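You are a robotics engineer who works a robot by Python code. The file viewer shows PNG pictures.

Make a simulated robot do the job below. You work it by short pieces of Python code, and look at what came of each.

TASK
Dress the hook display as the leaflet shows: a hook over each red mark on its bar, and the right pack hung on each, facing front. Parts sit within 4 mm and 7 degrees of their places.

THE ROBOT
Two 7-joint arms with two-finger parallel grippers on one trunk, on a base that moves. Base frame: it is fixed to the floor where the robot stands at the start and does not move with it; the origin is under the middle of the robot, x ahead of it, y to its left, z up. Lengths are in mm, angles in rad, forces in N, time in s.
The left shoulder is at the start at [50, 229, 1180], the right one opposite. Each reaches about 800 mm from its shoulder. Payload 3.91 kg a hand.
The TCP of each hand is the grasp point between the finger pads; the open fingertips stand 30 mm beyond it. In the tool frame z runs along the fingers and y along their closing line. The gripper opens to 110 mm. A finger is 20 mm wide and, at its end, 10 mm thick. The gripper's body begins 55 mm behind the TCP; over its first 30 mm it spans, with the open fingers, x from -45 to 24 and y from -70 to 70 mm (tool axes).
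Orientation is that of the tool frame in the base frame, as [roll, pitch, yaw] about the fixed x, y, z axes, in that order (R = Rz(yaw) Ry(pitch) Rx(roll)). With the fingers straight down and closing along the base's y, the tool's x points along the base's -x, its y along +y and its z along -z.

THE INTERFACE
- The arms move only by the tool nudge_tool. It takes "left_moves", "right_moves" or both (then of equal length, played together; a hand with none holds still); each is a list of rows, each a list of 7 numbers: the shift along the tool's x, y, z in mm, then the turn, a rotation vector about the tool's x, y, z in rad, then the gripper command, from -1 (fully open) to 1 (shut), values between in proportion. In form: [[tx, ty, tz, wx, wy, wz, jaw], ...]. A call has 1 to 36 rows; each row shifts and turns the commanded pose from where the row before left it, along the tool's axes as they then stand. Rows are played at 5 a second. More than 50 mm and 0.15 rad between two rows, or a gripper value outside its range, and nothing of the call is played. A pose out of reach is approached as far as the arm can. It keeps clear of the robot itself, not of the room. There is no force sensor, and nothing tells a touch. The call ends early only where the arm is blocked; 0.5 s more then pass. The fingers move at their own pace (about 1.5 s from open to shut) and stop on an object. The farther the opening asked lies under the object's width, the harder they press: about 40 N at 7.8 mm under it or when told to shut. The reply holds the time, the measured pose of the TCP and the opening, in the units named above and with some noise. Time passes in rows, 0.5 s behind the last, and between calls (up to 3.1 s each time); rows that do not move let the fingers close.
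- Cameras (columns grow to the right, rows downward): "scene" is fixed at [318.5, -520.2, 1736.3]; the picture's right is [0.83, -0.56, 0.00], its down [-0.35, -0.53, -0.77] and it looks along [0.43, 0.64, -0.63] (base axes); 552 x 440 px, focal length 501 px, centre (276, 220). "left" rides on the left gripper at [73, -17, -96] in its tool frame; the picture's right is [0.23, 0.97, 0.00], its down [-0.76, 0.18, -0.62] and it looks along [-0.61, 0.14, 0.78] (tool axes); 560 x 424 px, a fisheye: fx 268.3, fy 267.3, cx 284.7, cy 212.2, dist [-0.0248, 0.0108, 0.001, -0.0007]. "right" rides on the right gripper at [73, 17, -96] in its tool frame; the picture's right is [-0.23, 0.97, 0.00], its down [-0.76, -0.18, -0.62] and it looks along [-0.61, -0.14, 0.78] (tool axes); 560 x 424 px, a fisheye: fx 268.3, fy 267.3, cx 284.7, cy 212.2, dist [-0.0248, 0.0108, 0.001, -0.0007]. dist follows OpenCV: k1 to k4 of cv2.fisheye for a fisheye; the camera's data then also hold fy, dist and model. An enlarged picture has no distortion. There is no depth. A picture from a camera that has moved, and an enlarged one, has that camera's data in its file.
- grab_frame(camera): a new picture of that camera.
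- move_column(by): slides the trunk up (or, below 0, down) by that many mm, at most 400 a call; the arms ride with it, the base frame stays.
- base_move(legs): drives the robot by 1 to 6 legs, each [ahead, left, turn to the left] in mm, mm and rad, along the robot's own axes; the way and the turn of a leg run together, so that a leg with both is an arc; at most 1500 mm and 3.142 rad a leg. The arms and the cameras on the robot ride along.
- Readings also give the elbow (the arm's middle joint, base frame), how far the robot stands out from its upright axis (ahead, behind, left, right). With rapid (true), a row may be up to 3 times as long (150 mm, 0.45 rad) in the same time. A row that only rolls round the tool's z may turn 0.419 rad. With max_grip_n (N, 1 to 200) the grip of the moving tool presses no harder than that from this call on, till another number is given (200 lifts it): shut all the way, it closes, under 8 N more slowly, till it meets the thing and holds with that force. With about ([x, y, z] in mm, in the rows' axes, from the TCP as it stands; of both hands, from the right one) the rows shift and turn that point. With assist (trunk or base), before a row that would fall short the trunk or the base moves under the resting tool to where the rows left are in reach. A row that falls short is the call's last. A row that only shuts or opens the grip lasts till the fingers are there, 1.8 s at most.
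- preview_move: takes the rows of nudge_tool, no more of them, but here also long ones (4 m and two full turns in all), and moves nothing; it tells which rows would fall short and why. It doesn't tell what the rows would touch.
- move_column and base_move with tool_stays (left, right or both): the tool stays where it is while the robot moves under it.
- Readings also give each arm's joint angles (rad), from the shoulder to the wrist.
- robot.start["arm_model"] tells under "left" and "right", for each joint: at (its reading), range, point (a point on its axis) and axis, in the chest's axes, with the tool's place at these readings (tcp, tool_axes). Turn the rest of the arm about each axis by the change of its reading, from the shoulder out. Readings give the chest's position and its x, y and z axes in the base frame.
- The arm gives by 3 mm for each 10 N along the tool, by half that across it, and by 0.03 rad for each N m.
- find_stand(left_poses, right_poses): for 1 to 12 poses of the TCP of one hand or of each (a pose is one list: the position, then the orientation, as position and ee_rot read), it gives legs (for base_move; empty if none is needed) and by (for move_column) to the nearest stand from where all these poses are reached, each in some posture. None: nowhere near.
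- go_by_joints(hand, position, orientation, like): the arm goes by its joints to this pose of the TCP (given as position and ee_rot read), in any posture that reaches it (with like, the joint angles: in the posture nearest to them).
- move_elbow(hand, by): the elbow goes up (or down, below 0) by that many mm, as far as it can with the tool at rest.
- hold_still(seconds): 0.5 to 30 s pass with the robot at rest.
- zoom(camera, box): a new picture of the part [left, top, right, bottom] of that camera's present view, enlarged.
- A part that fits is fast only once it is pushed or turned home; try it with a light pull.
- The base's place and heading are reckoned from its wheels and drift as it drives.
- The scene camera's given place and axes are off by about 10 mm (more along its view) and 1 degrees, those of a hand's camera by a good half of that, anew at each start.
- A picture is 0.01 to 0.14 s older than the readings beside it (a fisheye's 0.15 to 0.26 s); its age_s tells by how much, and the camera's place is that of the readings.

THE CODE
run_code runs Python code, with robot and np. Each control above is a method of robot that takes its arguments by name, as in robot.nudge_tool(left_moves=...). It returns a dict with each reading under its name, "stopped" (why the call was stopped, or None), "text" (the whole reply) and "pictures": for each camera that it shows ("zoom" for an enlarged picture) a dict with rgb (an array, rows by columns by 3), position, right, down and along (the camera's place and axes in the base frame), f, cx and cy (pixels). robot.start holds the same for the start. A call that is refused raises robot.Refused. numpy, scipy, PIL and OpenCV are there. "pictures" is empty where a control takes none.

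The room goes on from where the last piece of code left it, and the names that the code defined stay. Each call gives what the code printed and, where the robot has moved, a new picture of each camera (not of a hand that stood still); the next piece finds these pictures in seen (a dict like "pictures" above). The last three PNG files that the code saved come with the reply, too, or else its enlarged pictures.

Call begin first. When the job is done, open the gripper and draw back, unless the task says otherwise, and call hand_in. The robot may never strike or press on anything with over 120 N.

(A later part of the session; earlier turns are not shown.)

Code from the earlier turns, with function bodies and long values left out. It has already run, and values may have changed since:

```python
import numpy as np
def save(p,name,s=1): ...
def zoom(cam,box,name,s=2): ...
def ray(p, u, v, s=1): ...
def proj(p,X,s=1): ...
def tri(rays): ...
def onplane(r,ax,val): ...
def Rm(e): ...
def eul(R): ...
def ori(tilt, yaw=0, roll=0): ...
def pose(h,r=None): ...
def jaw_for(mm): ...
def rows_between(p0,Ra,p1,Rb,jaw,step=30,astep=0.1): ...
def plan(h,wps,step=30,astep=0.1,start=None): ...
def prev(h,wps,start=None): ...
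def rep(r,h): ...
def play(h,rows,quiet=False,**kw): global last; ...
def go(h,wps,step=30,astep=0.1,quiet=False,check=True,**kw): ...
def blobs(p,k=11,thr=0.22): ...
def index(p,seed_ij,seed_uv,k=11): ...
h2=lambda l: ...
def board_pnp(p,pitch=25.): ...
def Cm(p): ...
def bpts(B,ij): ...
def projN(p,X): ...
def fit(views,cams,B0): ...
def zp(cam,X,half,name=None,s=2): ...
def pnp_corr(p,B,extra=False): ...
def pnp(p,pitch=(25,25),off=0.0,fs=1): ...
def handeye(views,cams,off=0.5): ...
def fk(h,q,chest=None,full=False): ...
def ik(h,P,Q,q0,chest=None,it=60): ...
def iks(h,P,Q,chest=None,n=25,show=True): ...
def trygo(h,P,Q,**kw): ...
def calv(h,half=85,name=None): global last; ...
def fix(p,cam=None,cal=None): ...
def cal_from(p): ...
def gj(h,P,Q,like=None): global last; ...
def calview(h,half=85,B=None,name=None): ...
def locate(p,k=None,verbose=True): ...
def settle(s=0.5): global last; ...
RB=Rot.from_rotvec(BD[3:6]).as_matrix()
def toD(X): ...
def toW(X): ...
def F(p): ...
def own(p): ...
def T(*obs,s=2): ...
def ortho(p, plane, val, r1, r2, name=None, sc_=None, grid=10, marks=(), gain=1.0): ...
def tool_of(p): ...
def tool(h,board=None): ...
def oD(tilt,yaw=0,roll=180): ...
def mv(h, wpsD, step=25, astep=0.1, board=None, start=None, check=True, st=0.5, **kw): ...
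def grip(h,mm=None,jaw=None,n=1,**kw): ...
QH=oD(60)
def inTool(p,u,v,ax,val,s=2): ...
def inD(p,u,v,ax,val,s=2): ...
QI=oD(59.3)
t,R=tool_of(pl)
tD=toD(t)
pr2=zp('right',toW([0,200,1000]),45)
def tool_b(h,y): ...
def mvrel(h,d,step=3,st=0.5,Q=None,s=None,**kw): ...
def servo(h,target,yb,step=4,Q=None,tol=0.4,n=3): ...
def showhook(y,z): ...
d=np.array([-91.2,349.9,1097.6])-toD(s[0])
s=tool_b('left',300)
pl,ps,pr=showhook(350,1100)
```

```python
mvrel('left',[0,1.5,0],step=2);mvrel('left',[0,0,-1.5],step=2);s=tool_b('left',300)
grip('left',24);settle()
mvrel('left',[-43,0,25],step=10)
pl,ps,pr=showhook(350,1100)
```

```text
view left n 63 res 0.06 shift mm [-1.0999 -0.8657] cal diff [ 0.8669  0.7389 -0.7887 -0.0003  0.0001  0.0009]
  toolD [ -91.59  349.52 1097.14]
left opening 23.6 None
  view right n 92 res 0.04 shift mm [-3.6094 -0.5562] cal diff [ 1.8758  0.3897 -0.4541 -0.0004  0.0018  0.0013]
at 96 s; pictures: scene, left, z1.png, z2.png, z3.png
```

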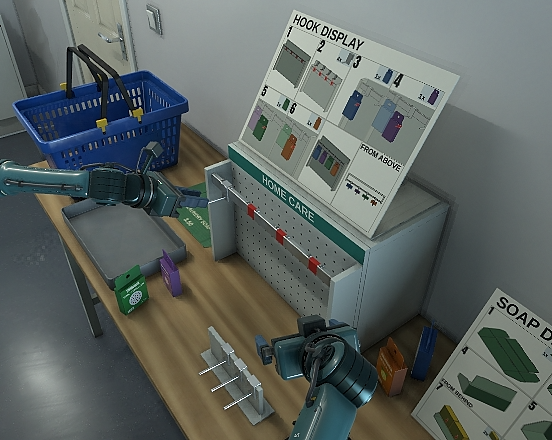

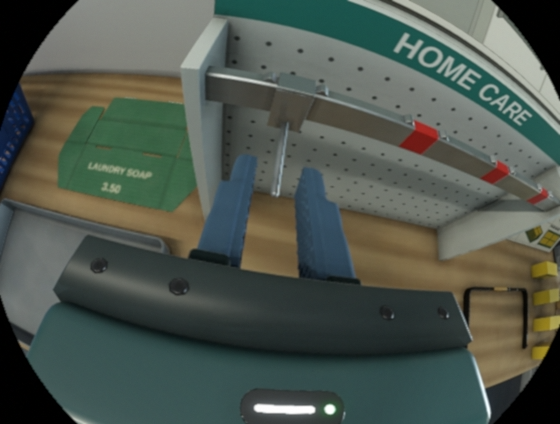

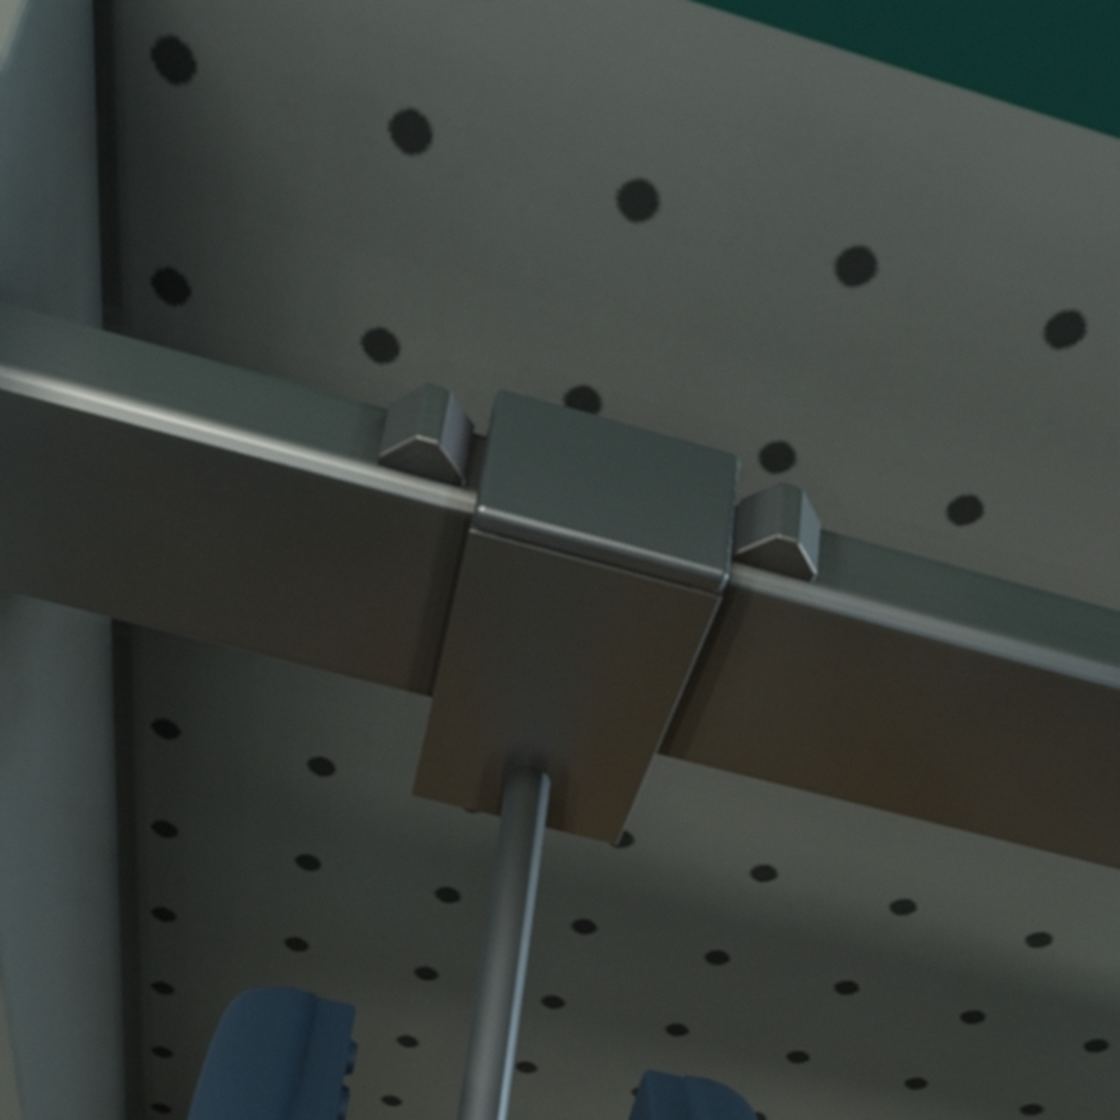

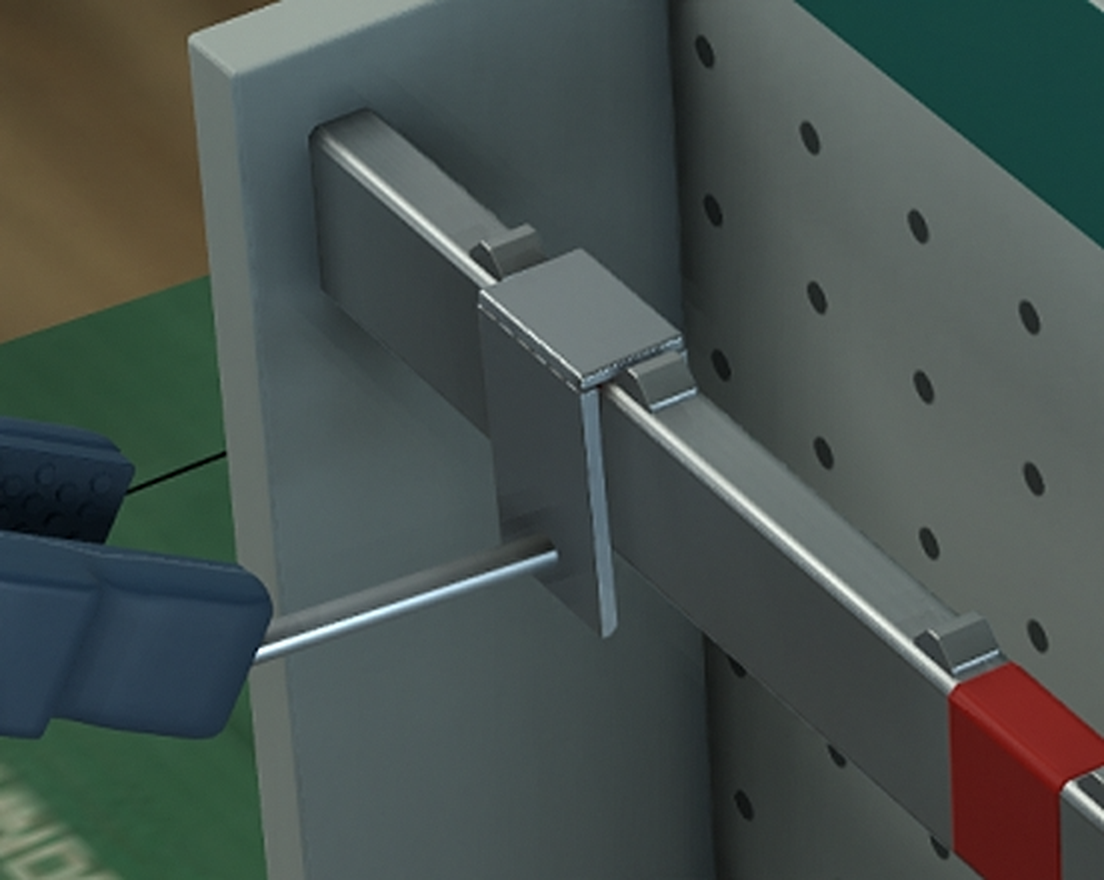

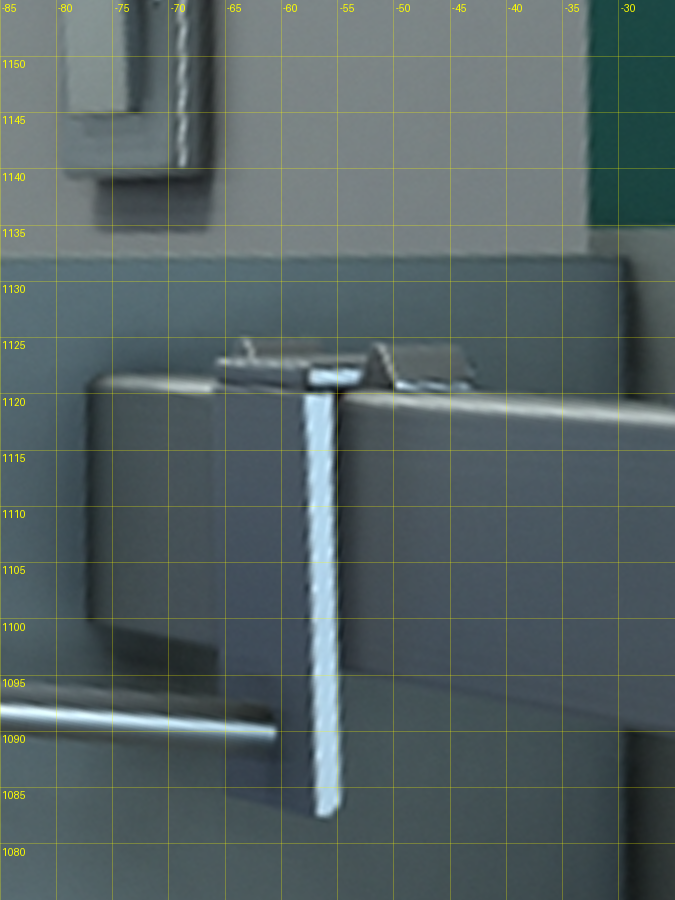

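```python
def tool_r(h='left'):
    p=zp(h,toW([0,150,880]),90);own(p);t,R=tool_of(p);print('  toolD',toD(t).round(2));return t,R
def pickhook(y):
    global OFF
    mv('left',[([-200,min(y+120,toD(tool('left')[0])[1]),1100],QH),([-300,y,985],QH),([-291,y,931],QH)])
    mv('left',[([-256.5,y,911],QH)],step=8)
    s=tool_r();d=np.array([-256.5,y,911.7])-toD(s[0])
    if np.abs(d).max()>0.8: mvrel('left',d)
    grip('left',jaw=1.0,n=2);settle()
    g=toD(tool_r()[0]);OFF=np.array([-215.0-g[0],0.2,934.6-g[2]]);print('OFF',OFF)
    mvrel('left',[0,0,24],step=3,st=0);mvrel('left',[0,0,30],step=8)
def carryhook(ym):
    mv('left',[([-240,toD(tool('left')[0])[1],1030],QH),([-170,ym,1145],QI),([-97,ym,1146],QI)])
    servo('left',[-50.1-OFF[0],ym-0.2,1163-OFF[2]],yb(ym),n=2)
yb=lambda y: 200+(y-200)*0.67
mvrel('left',[-30,0,15],step=15,st=0)
pickhook(102.3);carryhook(250)
pl,ps,pr=showhook(250,1135)
```

```text
left t 101.5 D [-287.9  101.2  930.1] err [ 3.1 -1.1 -0.9] rot deg [ 0.09 -0.06  0.11] open 23.6 q [ 1.38  0.35 -1.88  1.96  0.23 -1.58 -1.25] elbow [ 341.  319. 1113.]
left t 103.4 D [-256.6  101.4  909.4] err [-0.1 -0.9 -1.6] rot deg [ 0.16 -0.14 -0.02] open 23.6 q [ 1.36  0.35 -1.89  1.84  0.21 -1.47 -1.27] elbow [ 341.  317. 1104.]
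  view left n 20 res 0.03 shift mm [0.1856 3.385 ] cal diff [-0.1864 -0.269  -2.529   0.0011 -0.0002  0.0002]
  toolD [-257.17  102.02  911.78]
left opening 3.5 None
  view left n 20 res 0.03 shift mm [0.0659 3.3396] cal diff [-0.1557 -0.2984 -2.7006  0.0006 -0.      0.0003]
  toolD [-257.27  101.99  911.93]
OFF [42.2697  0.2    22.6742]
left t 112.3 D [ -96.4  249.5 1145.8] err [ 0.6 -0.5 -0.2] rot deg [-0.41  0.19 -0.03] open 3.5 q [ 1.7   0.67 -1.57  1.53  0.78 -1.08 -2.01] elbow [ 305.  406. 1219.]
  view left n 65 res 0.15 shift mm [-0.8823  0.9239] cal diff [ 0.8429 -0.9656 -1.9526  0.0003 -0.0009  0.0021]
  toolD [ -96.13  249.27 1148.06]
  view left n 60 res 0.11 shift mm [0.7019 0.8233] cal diff [-0.2319 -0.232  -1.7746  0.0017 -0.0014  0.0013]
  toolD [ -92.09  250.46 1138.82]
  view left n 64 res 0.15 shift mm [0.7211 0.7083] cal diff [-0.5281 -0.3231 -1.3486 -0.0006 -0.0011 -0.0009]
  toolD [ -92.64  249.68 1141.1 ]
  view right n 92 res 0.04 shift mm [-3.553  -0.5658] cal diff [ 1.8323  0.3715 -0.3992 -0.0004  0.0018  0.0013]
at 115 s; pictures: scene, left, z1.png, z2.png, z3.png
```

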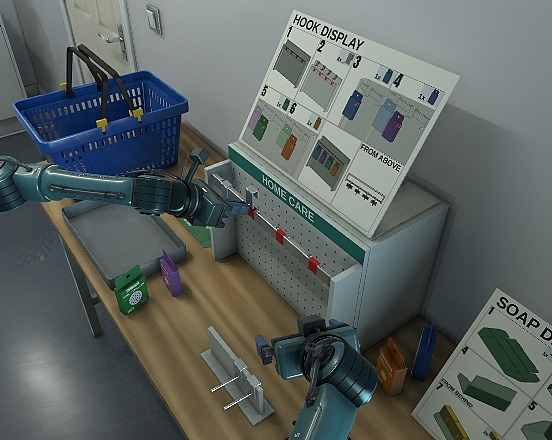

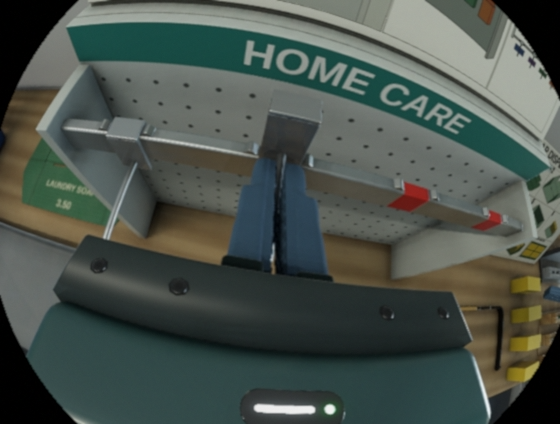

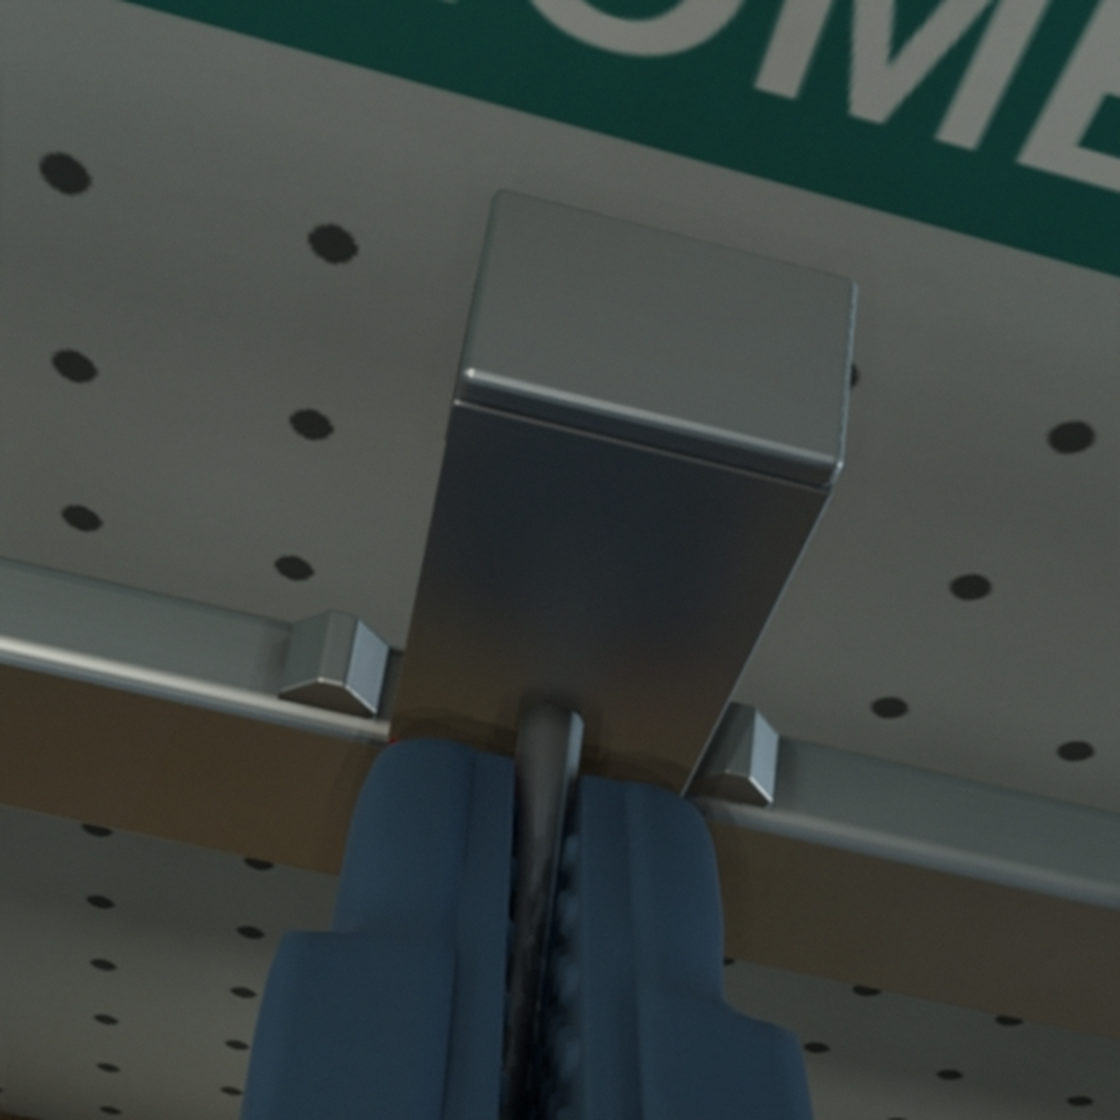

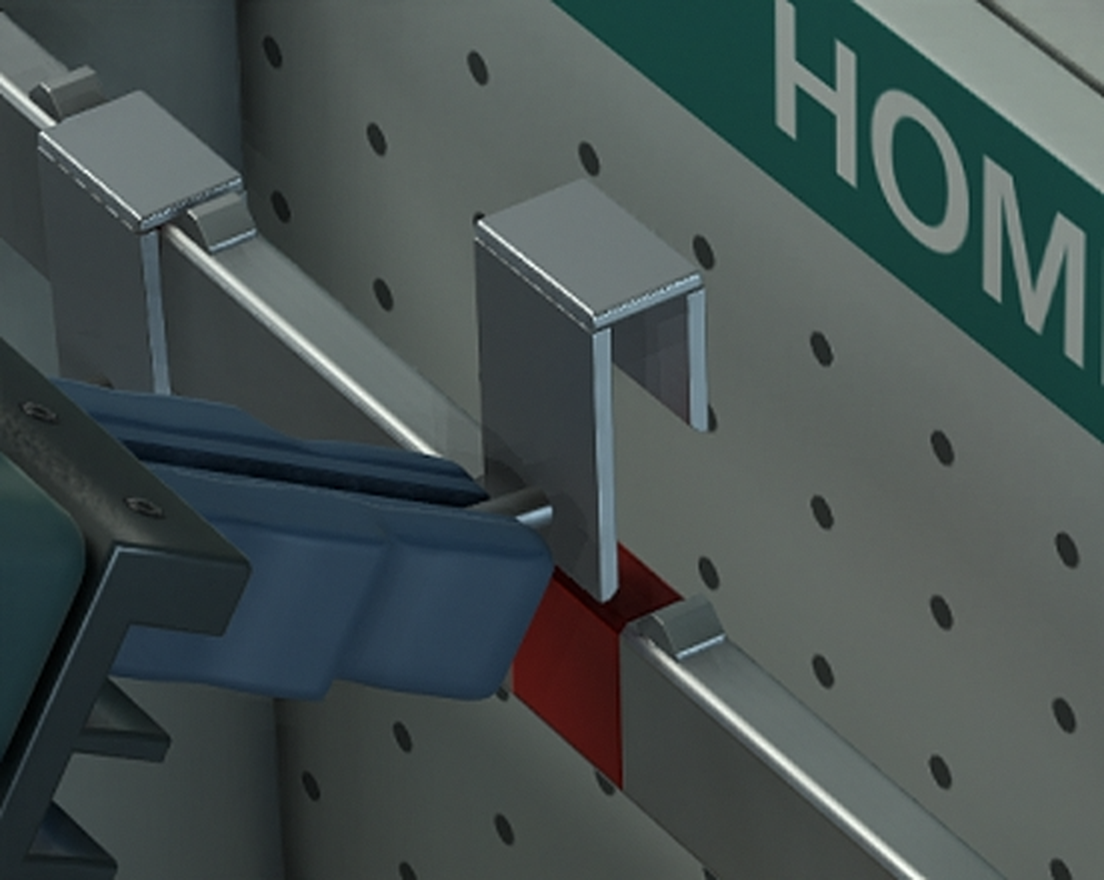

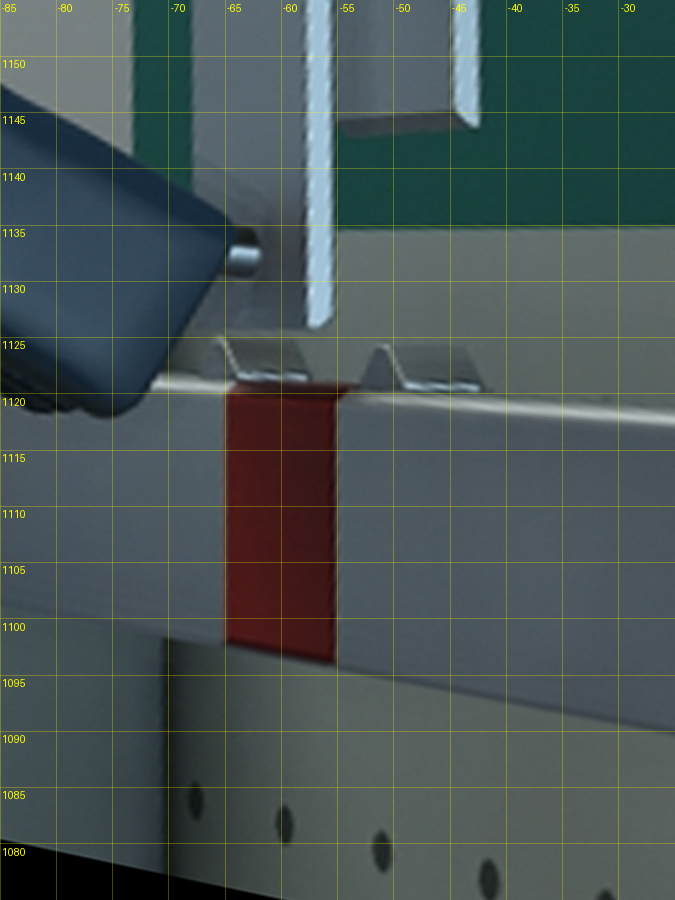

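```python
def lowerhook(ym):
    tx=-50.2-OFF[0];ty=ym-0.1;tz=1120.5-OFF[2]
    for dz,st in ((23,3),(8,2.5),(2.5,2)):
        s=tool_b('left',yb(ym));d=np.array([tx,ty,tz+dz])-toD(s[0])
        assert np.abs(d[:2]).max()<2.5,d
        mvrel('left',d,st,s=s)
    s=tool_b('left',yb(ym));d=np.array([tx,ty,tz-0.7])-toD(s[0])
    if abs(d[1])>0.5: mvrel('left',[0,d[1],0],s=s)
    mvrel('left',[0,0,d[2]],1.5,s=s);s=tool_b('left',yb(ym));print('seat error',toD(s[0])-[tx,ty,tz])
lowerhook(250)
pl,ps,pr=showhook(250,1100)
```

```text
view left n 63 res 0.16 shift mm [0.733  0.2754] cal diff [-0.5362 -0.317  -1.3529 -0.0006 -0.0011 -0.0008]
  toolD [ -92.64  249.68 1141.1 ]
  view left n 64 res 0.14 shift mm [-0.3696 -0.2145] cal diff [-0.0587  0.5502 -2.0933  0.0003  0.0004  0.0008]
  toolD [ -92.27  250.12 1120.74]
  view left n 54 res 0.09 shift mm [-0.7288  1.3103] cal diff [ 0.3218 -0.8737 -0.7793  0.0012  0.0004  0.0002]
  toolD [ -92.84  250.4  1105.76]
  view left n 55 res 0.05 shift mm [ 0.0077 -1.0217] cal diff [-0.1846  0.4337 -0.8874 -0.002  -0.0003  0.0012]
  toolD [ -92.87  249.5  1098.86]
  view left n 52 res 0.05 shift mm [-0.4505  0.2452] cal diff [ 0.315   0.4894 -2.045   0.0016 -0.0008  0.0013]
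  toolD [ -92.76  249.54 1098.06]
seat error [-0.2951 -0.3594  0.231 ]
  view right n 91 res 0.03 shift mm [-3.5136 -0.5615] cal diff [ 1.8411  0.3633 -0.4363 -0.0005  0.0017  0.0012]
at 121 s; pictures: scene, left, z1.png, z2.png, z3.png
```

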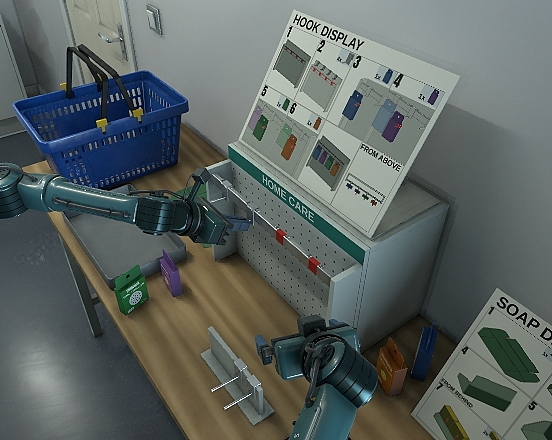

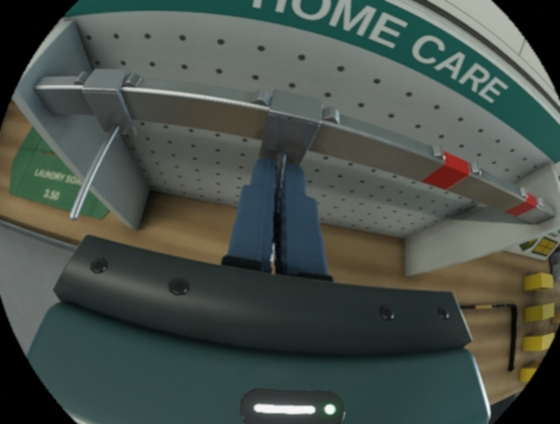

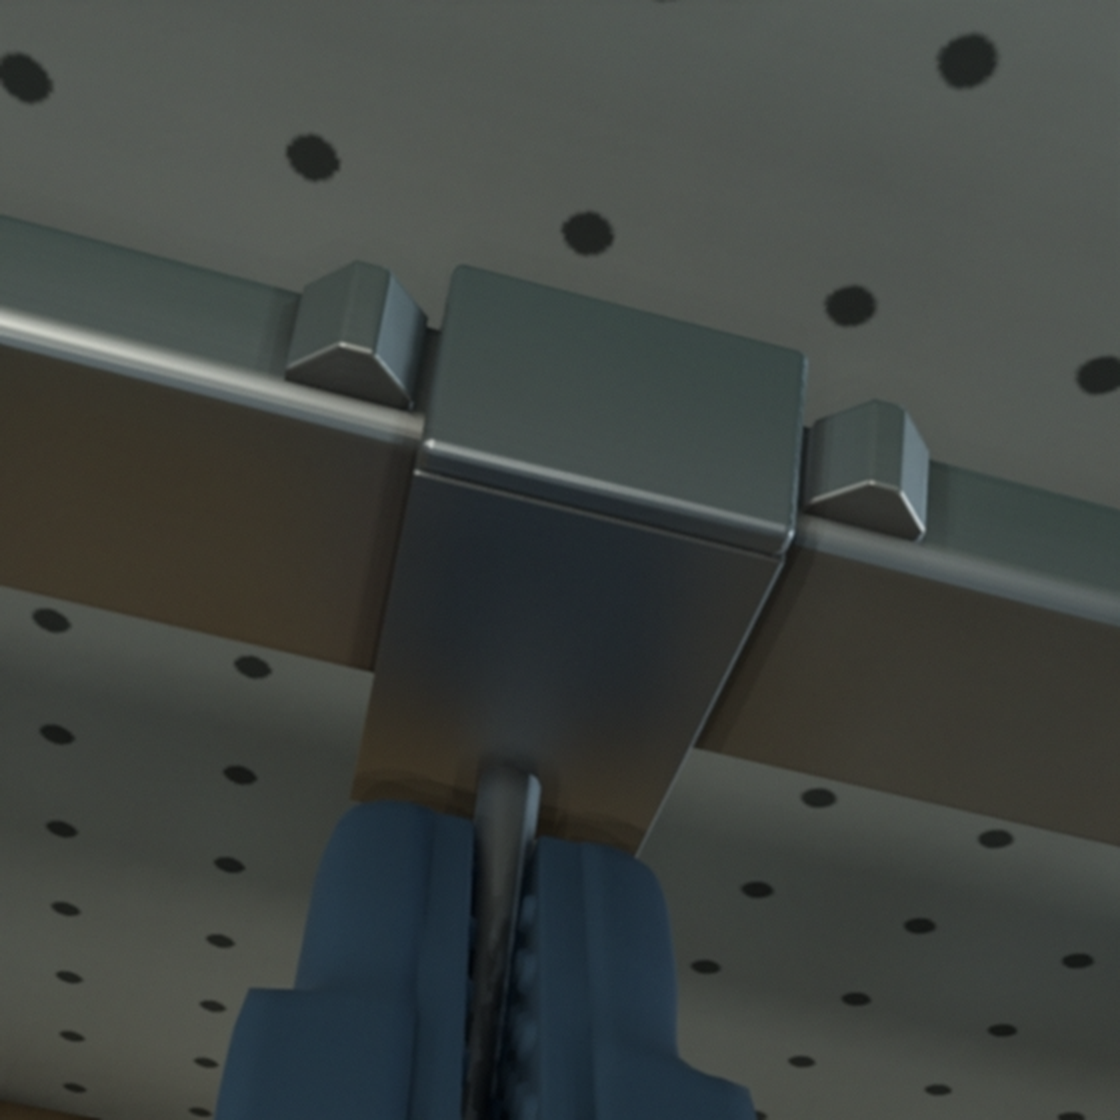

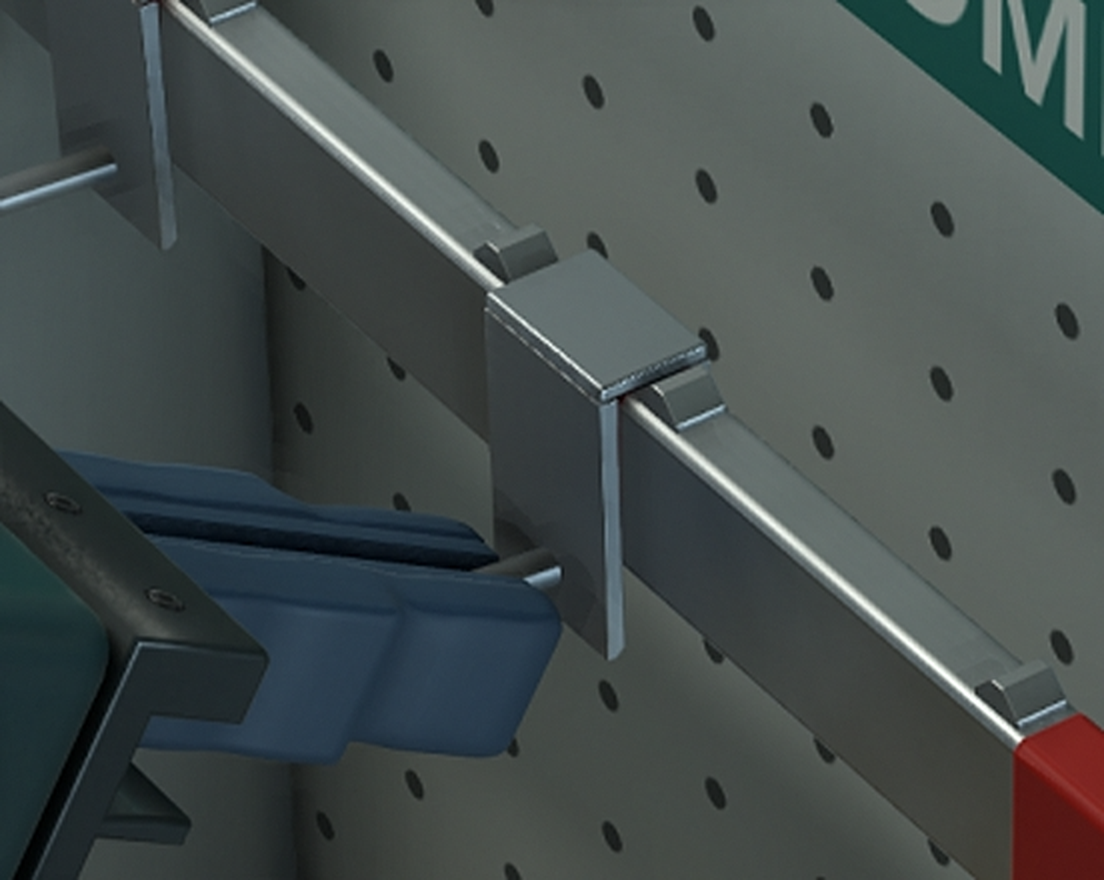

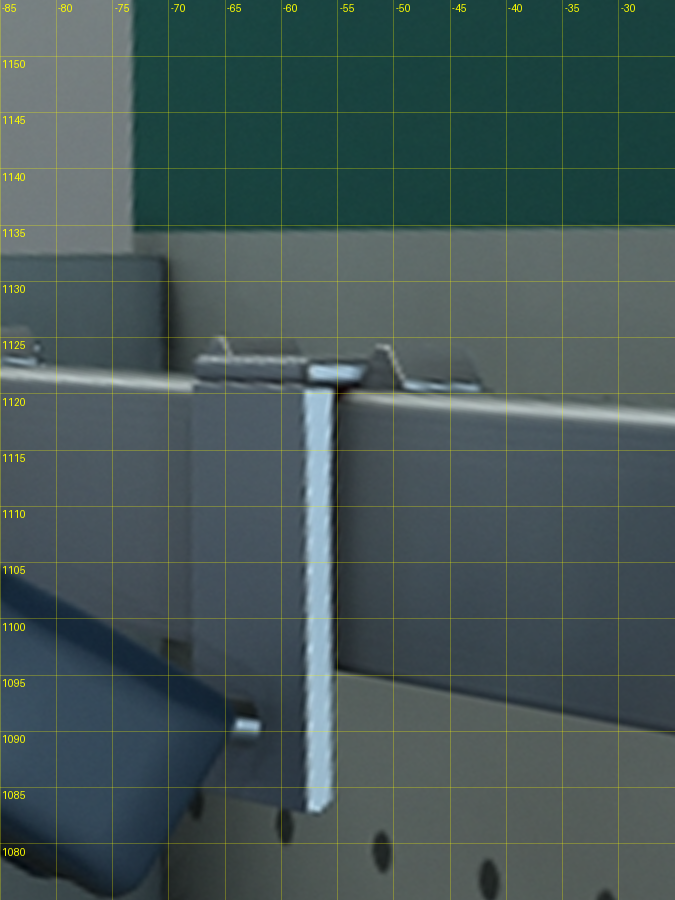

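```python
def releasehook():
    grip('left',24);settle()
    mvrel('left',[-73,0,40],step=12,st=0)
releasehook()
go('right',[([600,-205,1130],ori(52,66,0))])
pickhook(57.3);carryhook(150)
pl,ps,pr=showhook(150,1135)
```

```text
left opening 23.7 None
right t 125.9 pos [ 598.8 -205.8 1130.2] z [ 0.3194  0.7227 -0.613 ] y [-0.9149  0.4036 -0.001 ] open 110.0 stopped None 
  q [1.785, 0.869, -1.684, 1.318, -0.789, 0.993, 2.255] elbow [258.0, -452.6, 1220.7] chest [-1.0, 0.1, 1176.9]
  err [-1.2 -0.8  0.2] [ 0.0027 -0.0023  0.0034]
left t 129.8 D [-289.9   55.5  932.5] err [ 1.1 -1.8  1.5] rot deg [ 0.21 -0.11  0.04] open 23.7 q [ 1.39  0.2  -1.87  1.86  0.28 -1.61 -1.24] elbow [ 351.  273. 1114.]
left t 131.7 D [-256.2   58.6  911. ] err [0.3 1.3 0. ] rot deg [ 0.18 -0.12  0.02] open 23.7 q [ 1.37  0.2  -1.9   1.72  0.26 -1.48 -1.25] elbow [ 351.  275. 1107.]
  view left n 23 res 0.03 shift mm [-0.136   0.2827] cal diff [ 0.0435  0.2849 -0.6755  0.0003 -0.0009  0.001 ]
  toolD [-256.66   58.76  911.56]
left opening 3.6 None
  view left n 22 res 0.03 shift mm [0.3036 0.8993] cal diff [ 0.3106  0.4028 -1.6322 -0.0003 -0.0006 -0.0008]
  toolD [-256.33   56.05  912.8 ]
OFF [41.3297  0.2    21.796 ]
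left t 141.6 D [ -99.4  151.4 1144.9] err [-2.4  1.4 -1.1] rot deg [ 0.19 -0.41  0.23] open 3.6 q [ 1.72  0.41 -1.59  1.42  0.74 -1.18 -1.9 ] elbow [ 338.  334. 1220.]
  view left n 61 res 0.10 shift mm [0.0816 1.2679] cal diff [ 0.2943 -0.7884 -2.228  -0.0002 -0.0005  0.0032]
  toolD [ -99.53  151.61 1147.26]
  view left n 58 res 0.24 shift mm [-0.5952  1.6634] cal diff [ 0.7764 -0.7132 -1.5018  0.0011  0.0002 -0.0002]
  toolD [ -91.04  148.89 1141.89]
  view left n 55 res 0.22 shift mm [2.2155 1.4981] cal diff [-1.9469 -0.8526 -1.6996  0.0004 -0.0011  0.0018]
  toolD [ -91.2   150.37 1141.78]
  view right n 100 res 0.03 shift mm [-1.2851  1.9646] cal diff [ 0.362  -0.2239 -1.9205  0.0008  0.0017  0.0009]
at 144 s; pictures: scene, right, left, z1.png, z2.png, z3.png
```

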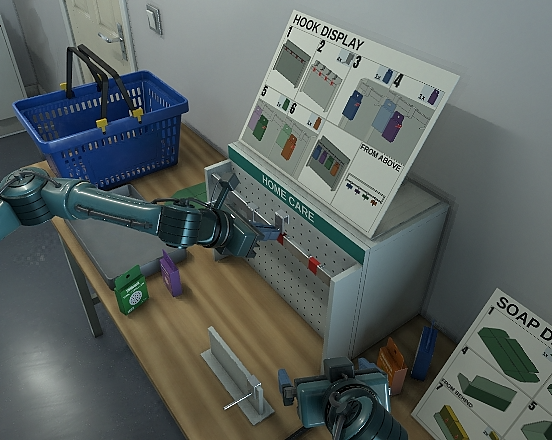

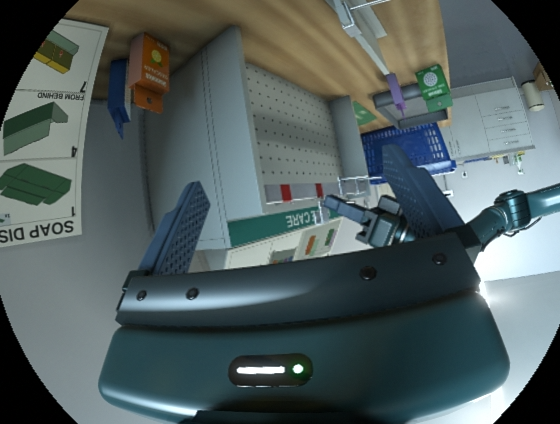

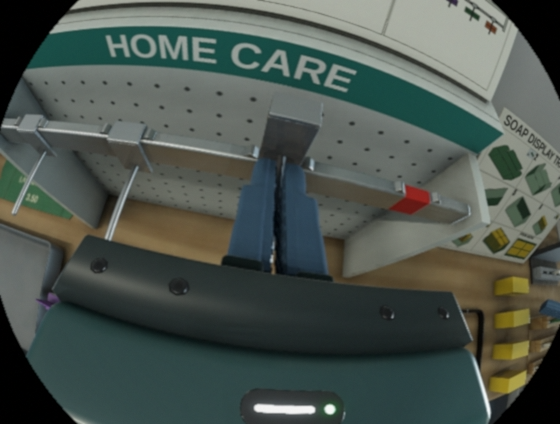

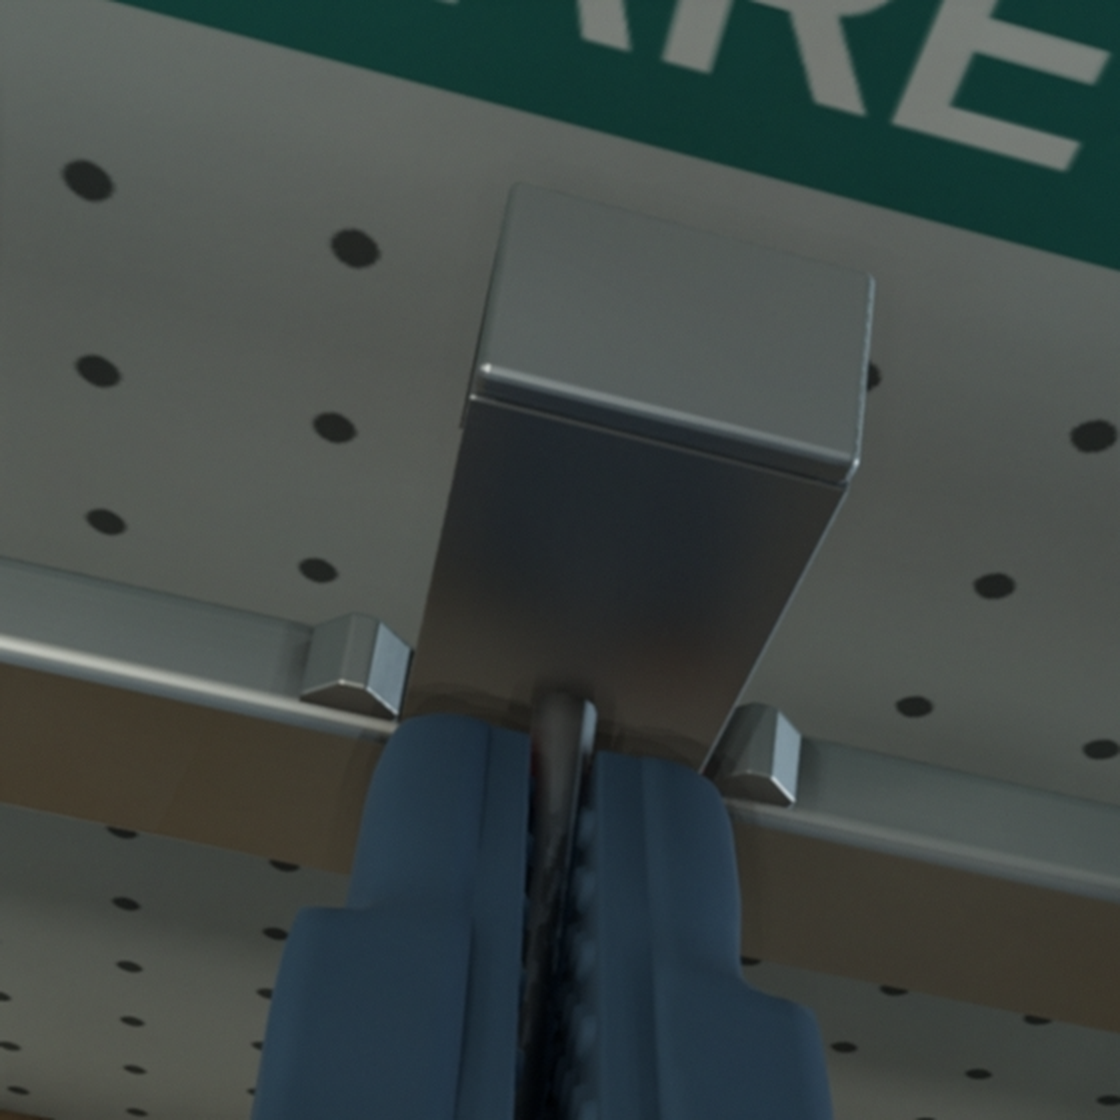

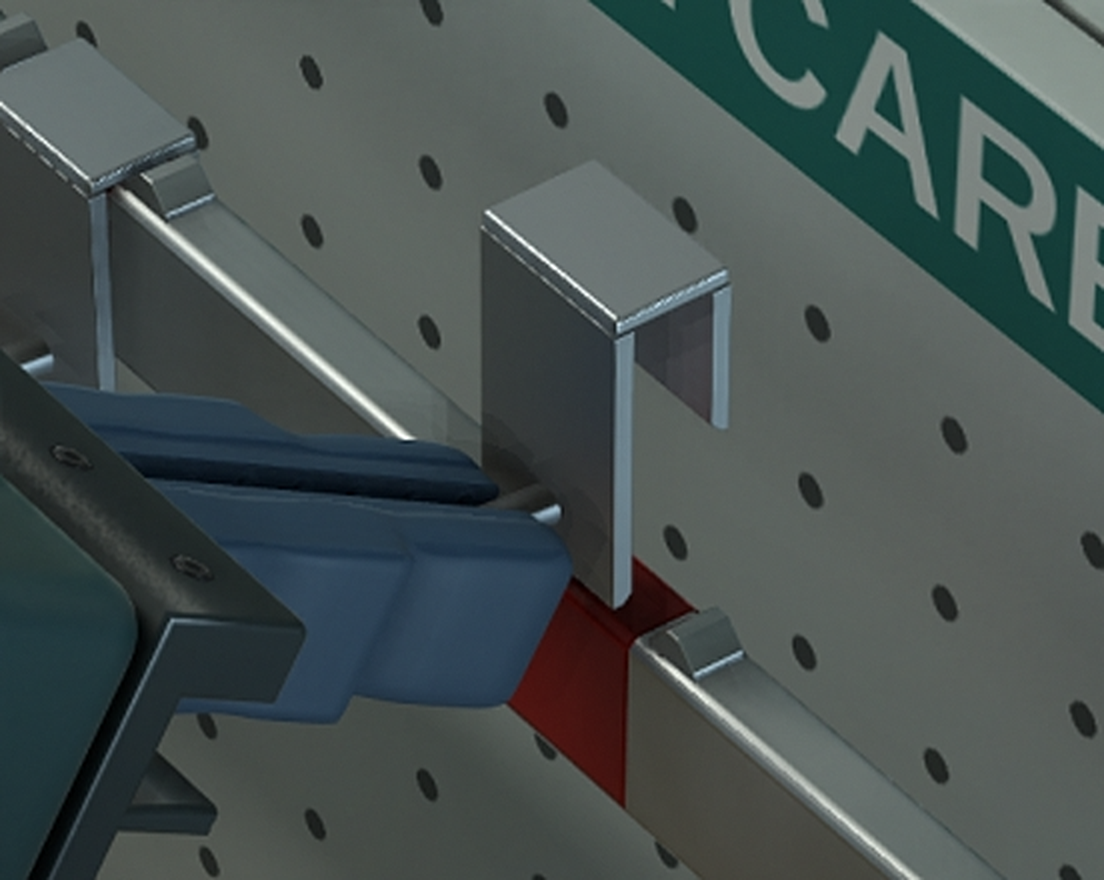

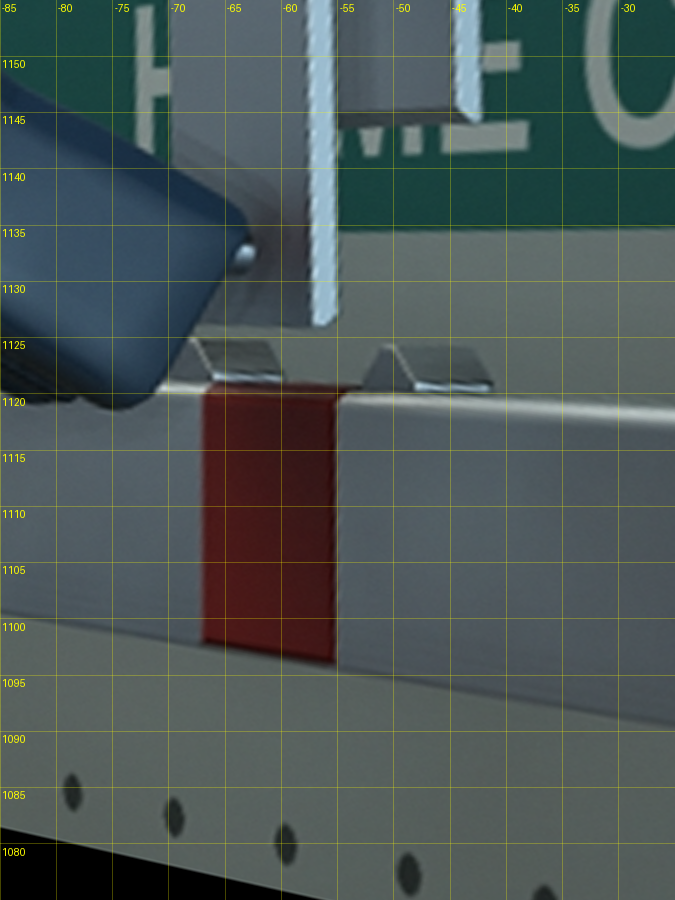

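```python
OFF[0]+=0.3
lowerhook(150)
pl,ps,pr=showhook(150,1100)
```

```text
view left n 55 res 0.22 shift mm [2.2191 1.4978] cal diff [-1.9449 -0.8435 -1.7037  0.0004 -0.0011  0.0018]
  toolD [ -91.21  150.37 1141.78]
  view left n 60 res 0.20 shift mm [-0.5611  0.1731] cal diff [ 0.539   0.2846 -1.0606  0.0012 -0.0009  0.0018]
  toolD [ -91.74  149.32 1120.62]
  view left n 50 res 0.32 shift mm [-0.1635  2.0271] cal diff [ 0.5606 -2.2827 -2.2038 -0.0012 -0.0001  0.0021]
  toolD [ -91.19  150.62 1107.17]
  view left n 60 res 0.09 shift mm [-0.2616  1.3163] cal diff [ 0.4734 -0.8276 -2.1109  0.0004  0.0001  0.0019]
  toolD [ -91.69  149.39 1100.89]
  view left n 61 res 0.08 shift mm [0.8151 1.717 ] cal diff [-0.462  -1.2056 -1.9763 -0.0001 -0.0002  0.0009]
  toolD [ -91.62  149.88 1098.56]
seat error [ 0.2078 -0.0177 -0.1461]
  view right n 95 res 0.04 shift mm [-1.3885  1.7855] cal diff [ 0.492  -0.1659 -2.1945  0.0008  0.0016  0.0008]
at 152 s; pictures: scene, left, z1.png, z2.png, z3.png
```

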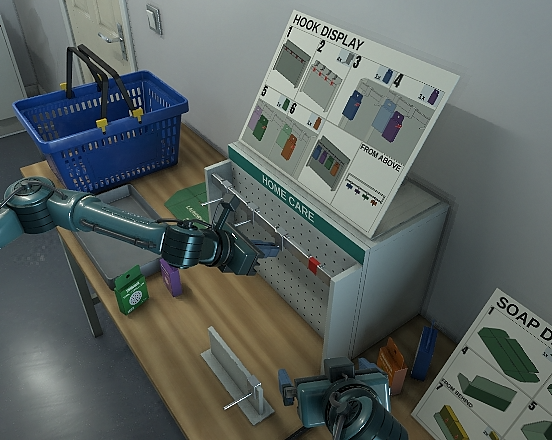

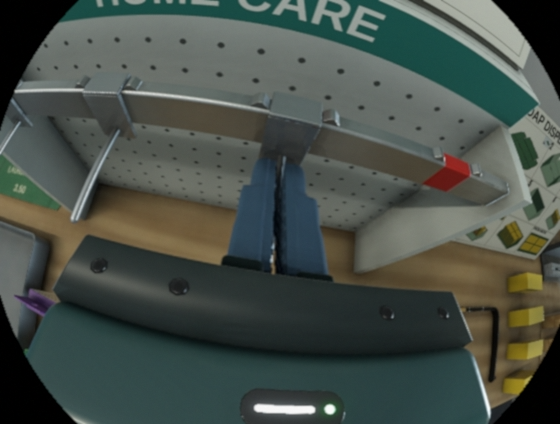

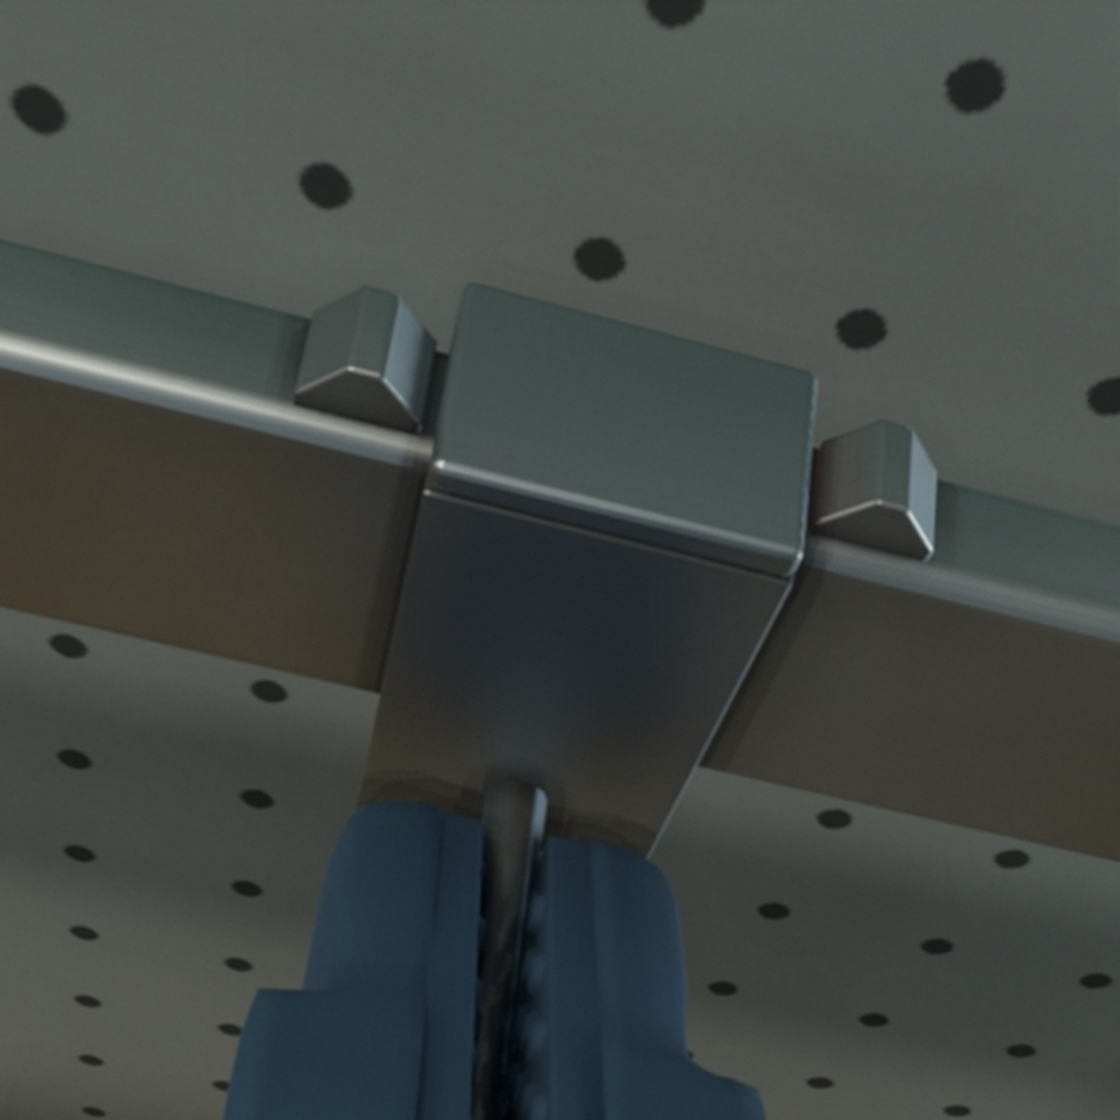

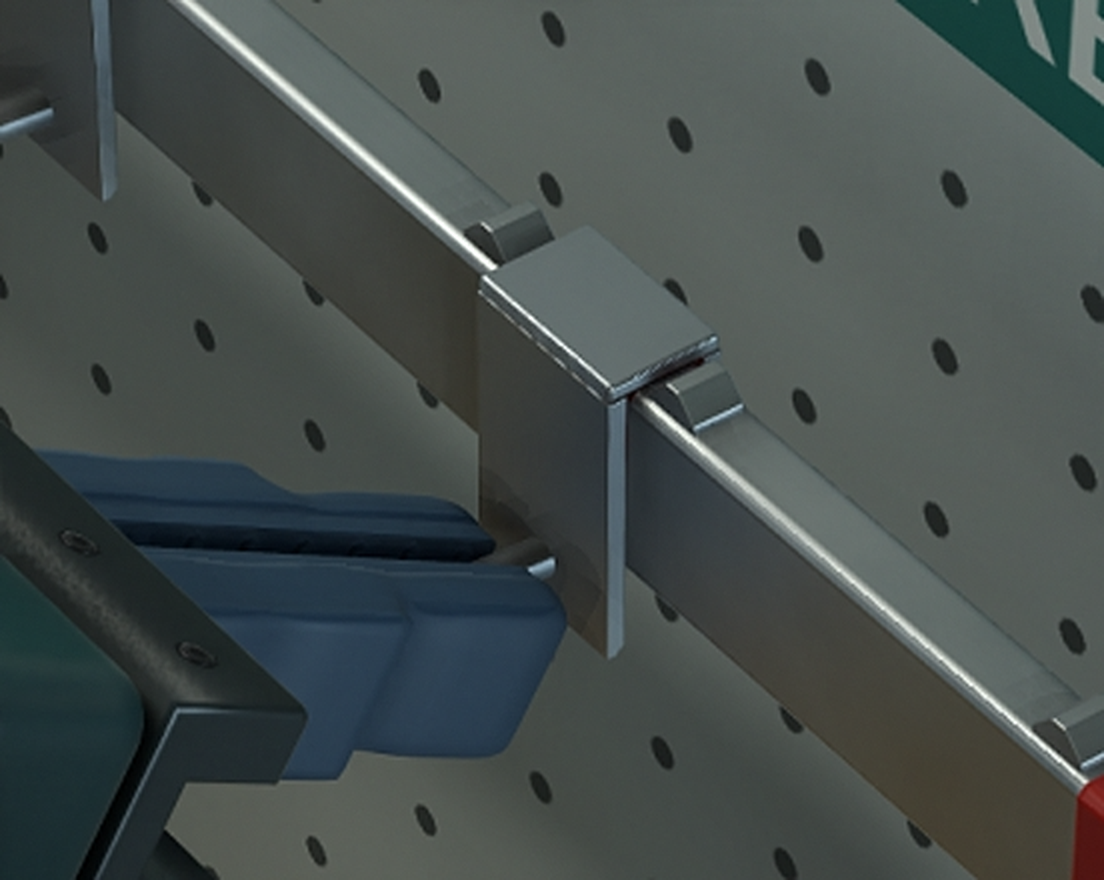

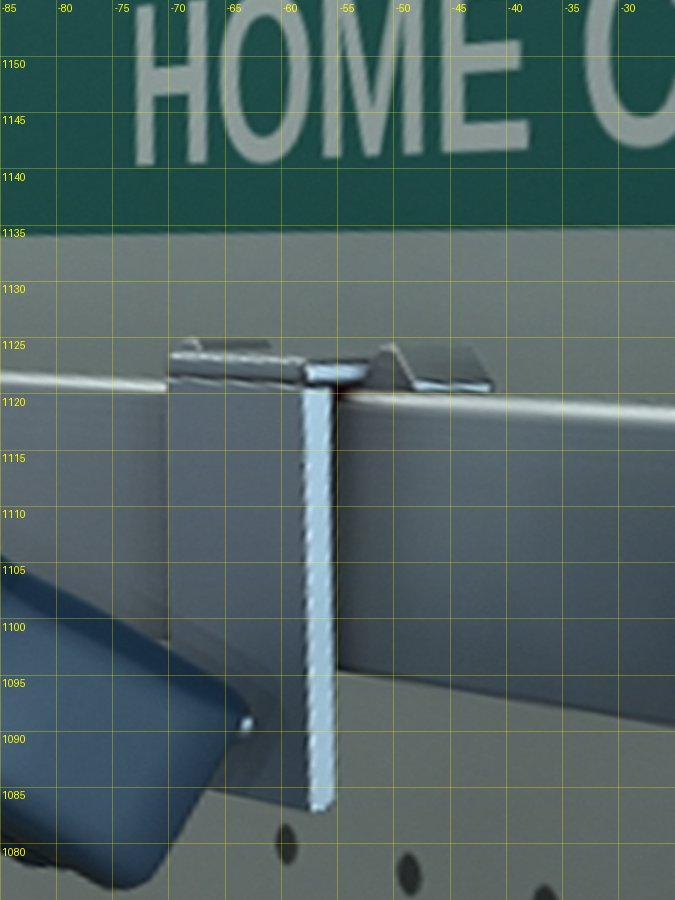

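```python
releasehook()
pickhook(12.3);carryhook(50)
pl,ps,pr=showhook(50,1135)
```

```text
left opening 23.7 None
left t 158.4 D [-289.9   13.7  932.8] err [1.1 1.4 1.8] rot deg [0.18 0.37 0.02] open 23.7 q [ 1.39  0.06 -1.87  1.72  0.33 -1.61 -1.24] elbow [ 351.  234. 1115.]
left t 160.1 D [-256.5   10.4  909.6] err [-0.  -1.9 -1.4] rot deg [-0.13 -0.13  0.14] open 23.7 q [ 1.36  0.05 -1.89  1.57  0.3  -1.48 -1.25] elbow [ 350.  225. 1105.]
  view left n 21 res 0.02 shift mm [0.5331 2.9573] cal diff [ 0.5051 -0.7504 -1.1545  0.0016 -0.0006  0.001 ]
  toolD [-256.04   10.3   911.1 ]
left opening 3.4 None
  view left n 21 res 0.03 shift mm [-0.4923  4.8501] cal diff [ 1.6091 -1.1368 -2.6254  0.0018 -0.0014  0.0001]
  toolD [-256.25   12.32  911.61]
OFF [41.2537  0.2    22.9945]
left t 169.7 D [ -96.9   49.4 1145.5] err [ 0.1 -0.6 -0.5] rot deg [-0.38 -0.14 -0.15] open 3.4 q [ 1.71  0.1  -1.56  1.15  0.73 -1.22 -1.88] elbow [ 357.  243. 1220.]
  view left n 61 res 0.07 shift mm [1.3037 1.6795] cal diff [-0.7279 -0.5159 -1.2326  0.0006 -0.0004  0.0026]
  toolD [ -96.89   50.48 1146.71]
  view left n 55 res 0.14 shift mm [1.1731 0.5751] cal diff [ 0.557   0.1666 -1.8582  0.0002 -0.0019 -0.0004]
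  toolD [ -91.48   49.53 1140.17]
  view right n 100 res 0.03 shift mm [-1.4796  1.8886] cal diff [ 0.511  -0.1598 -1.9189  0.0009  0.0017  0.0008]
at 171 s; pictures: scene, left, z1.png, z2.png, z3.png
```

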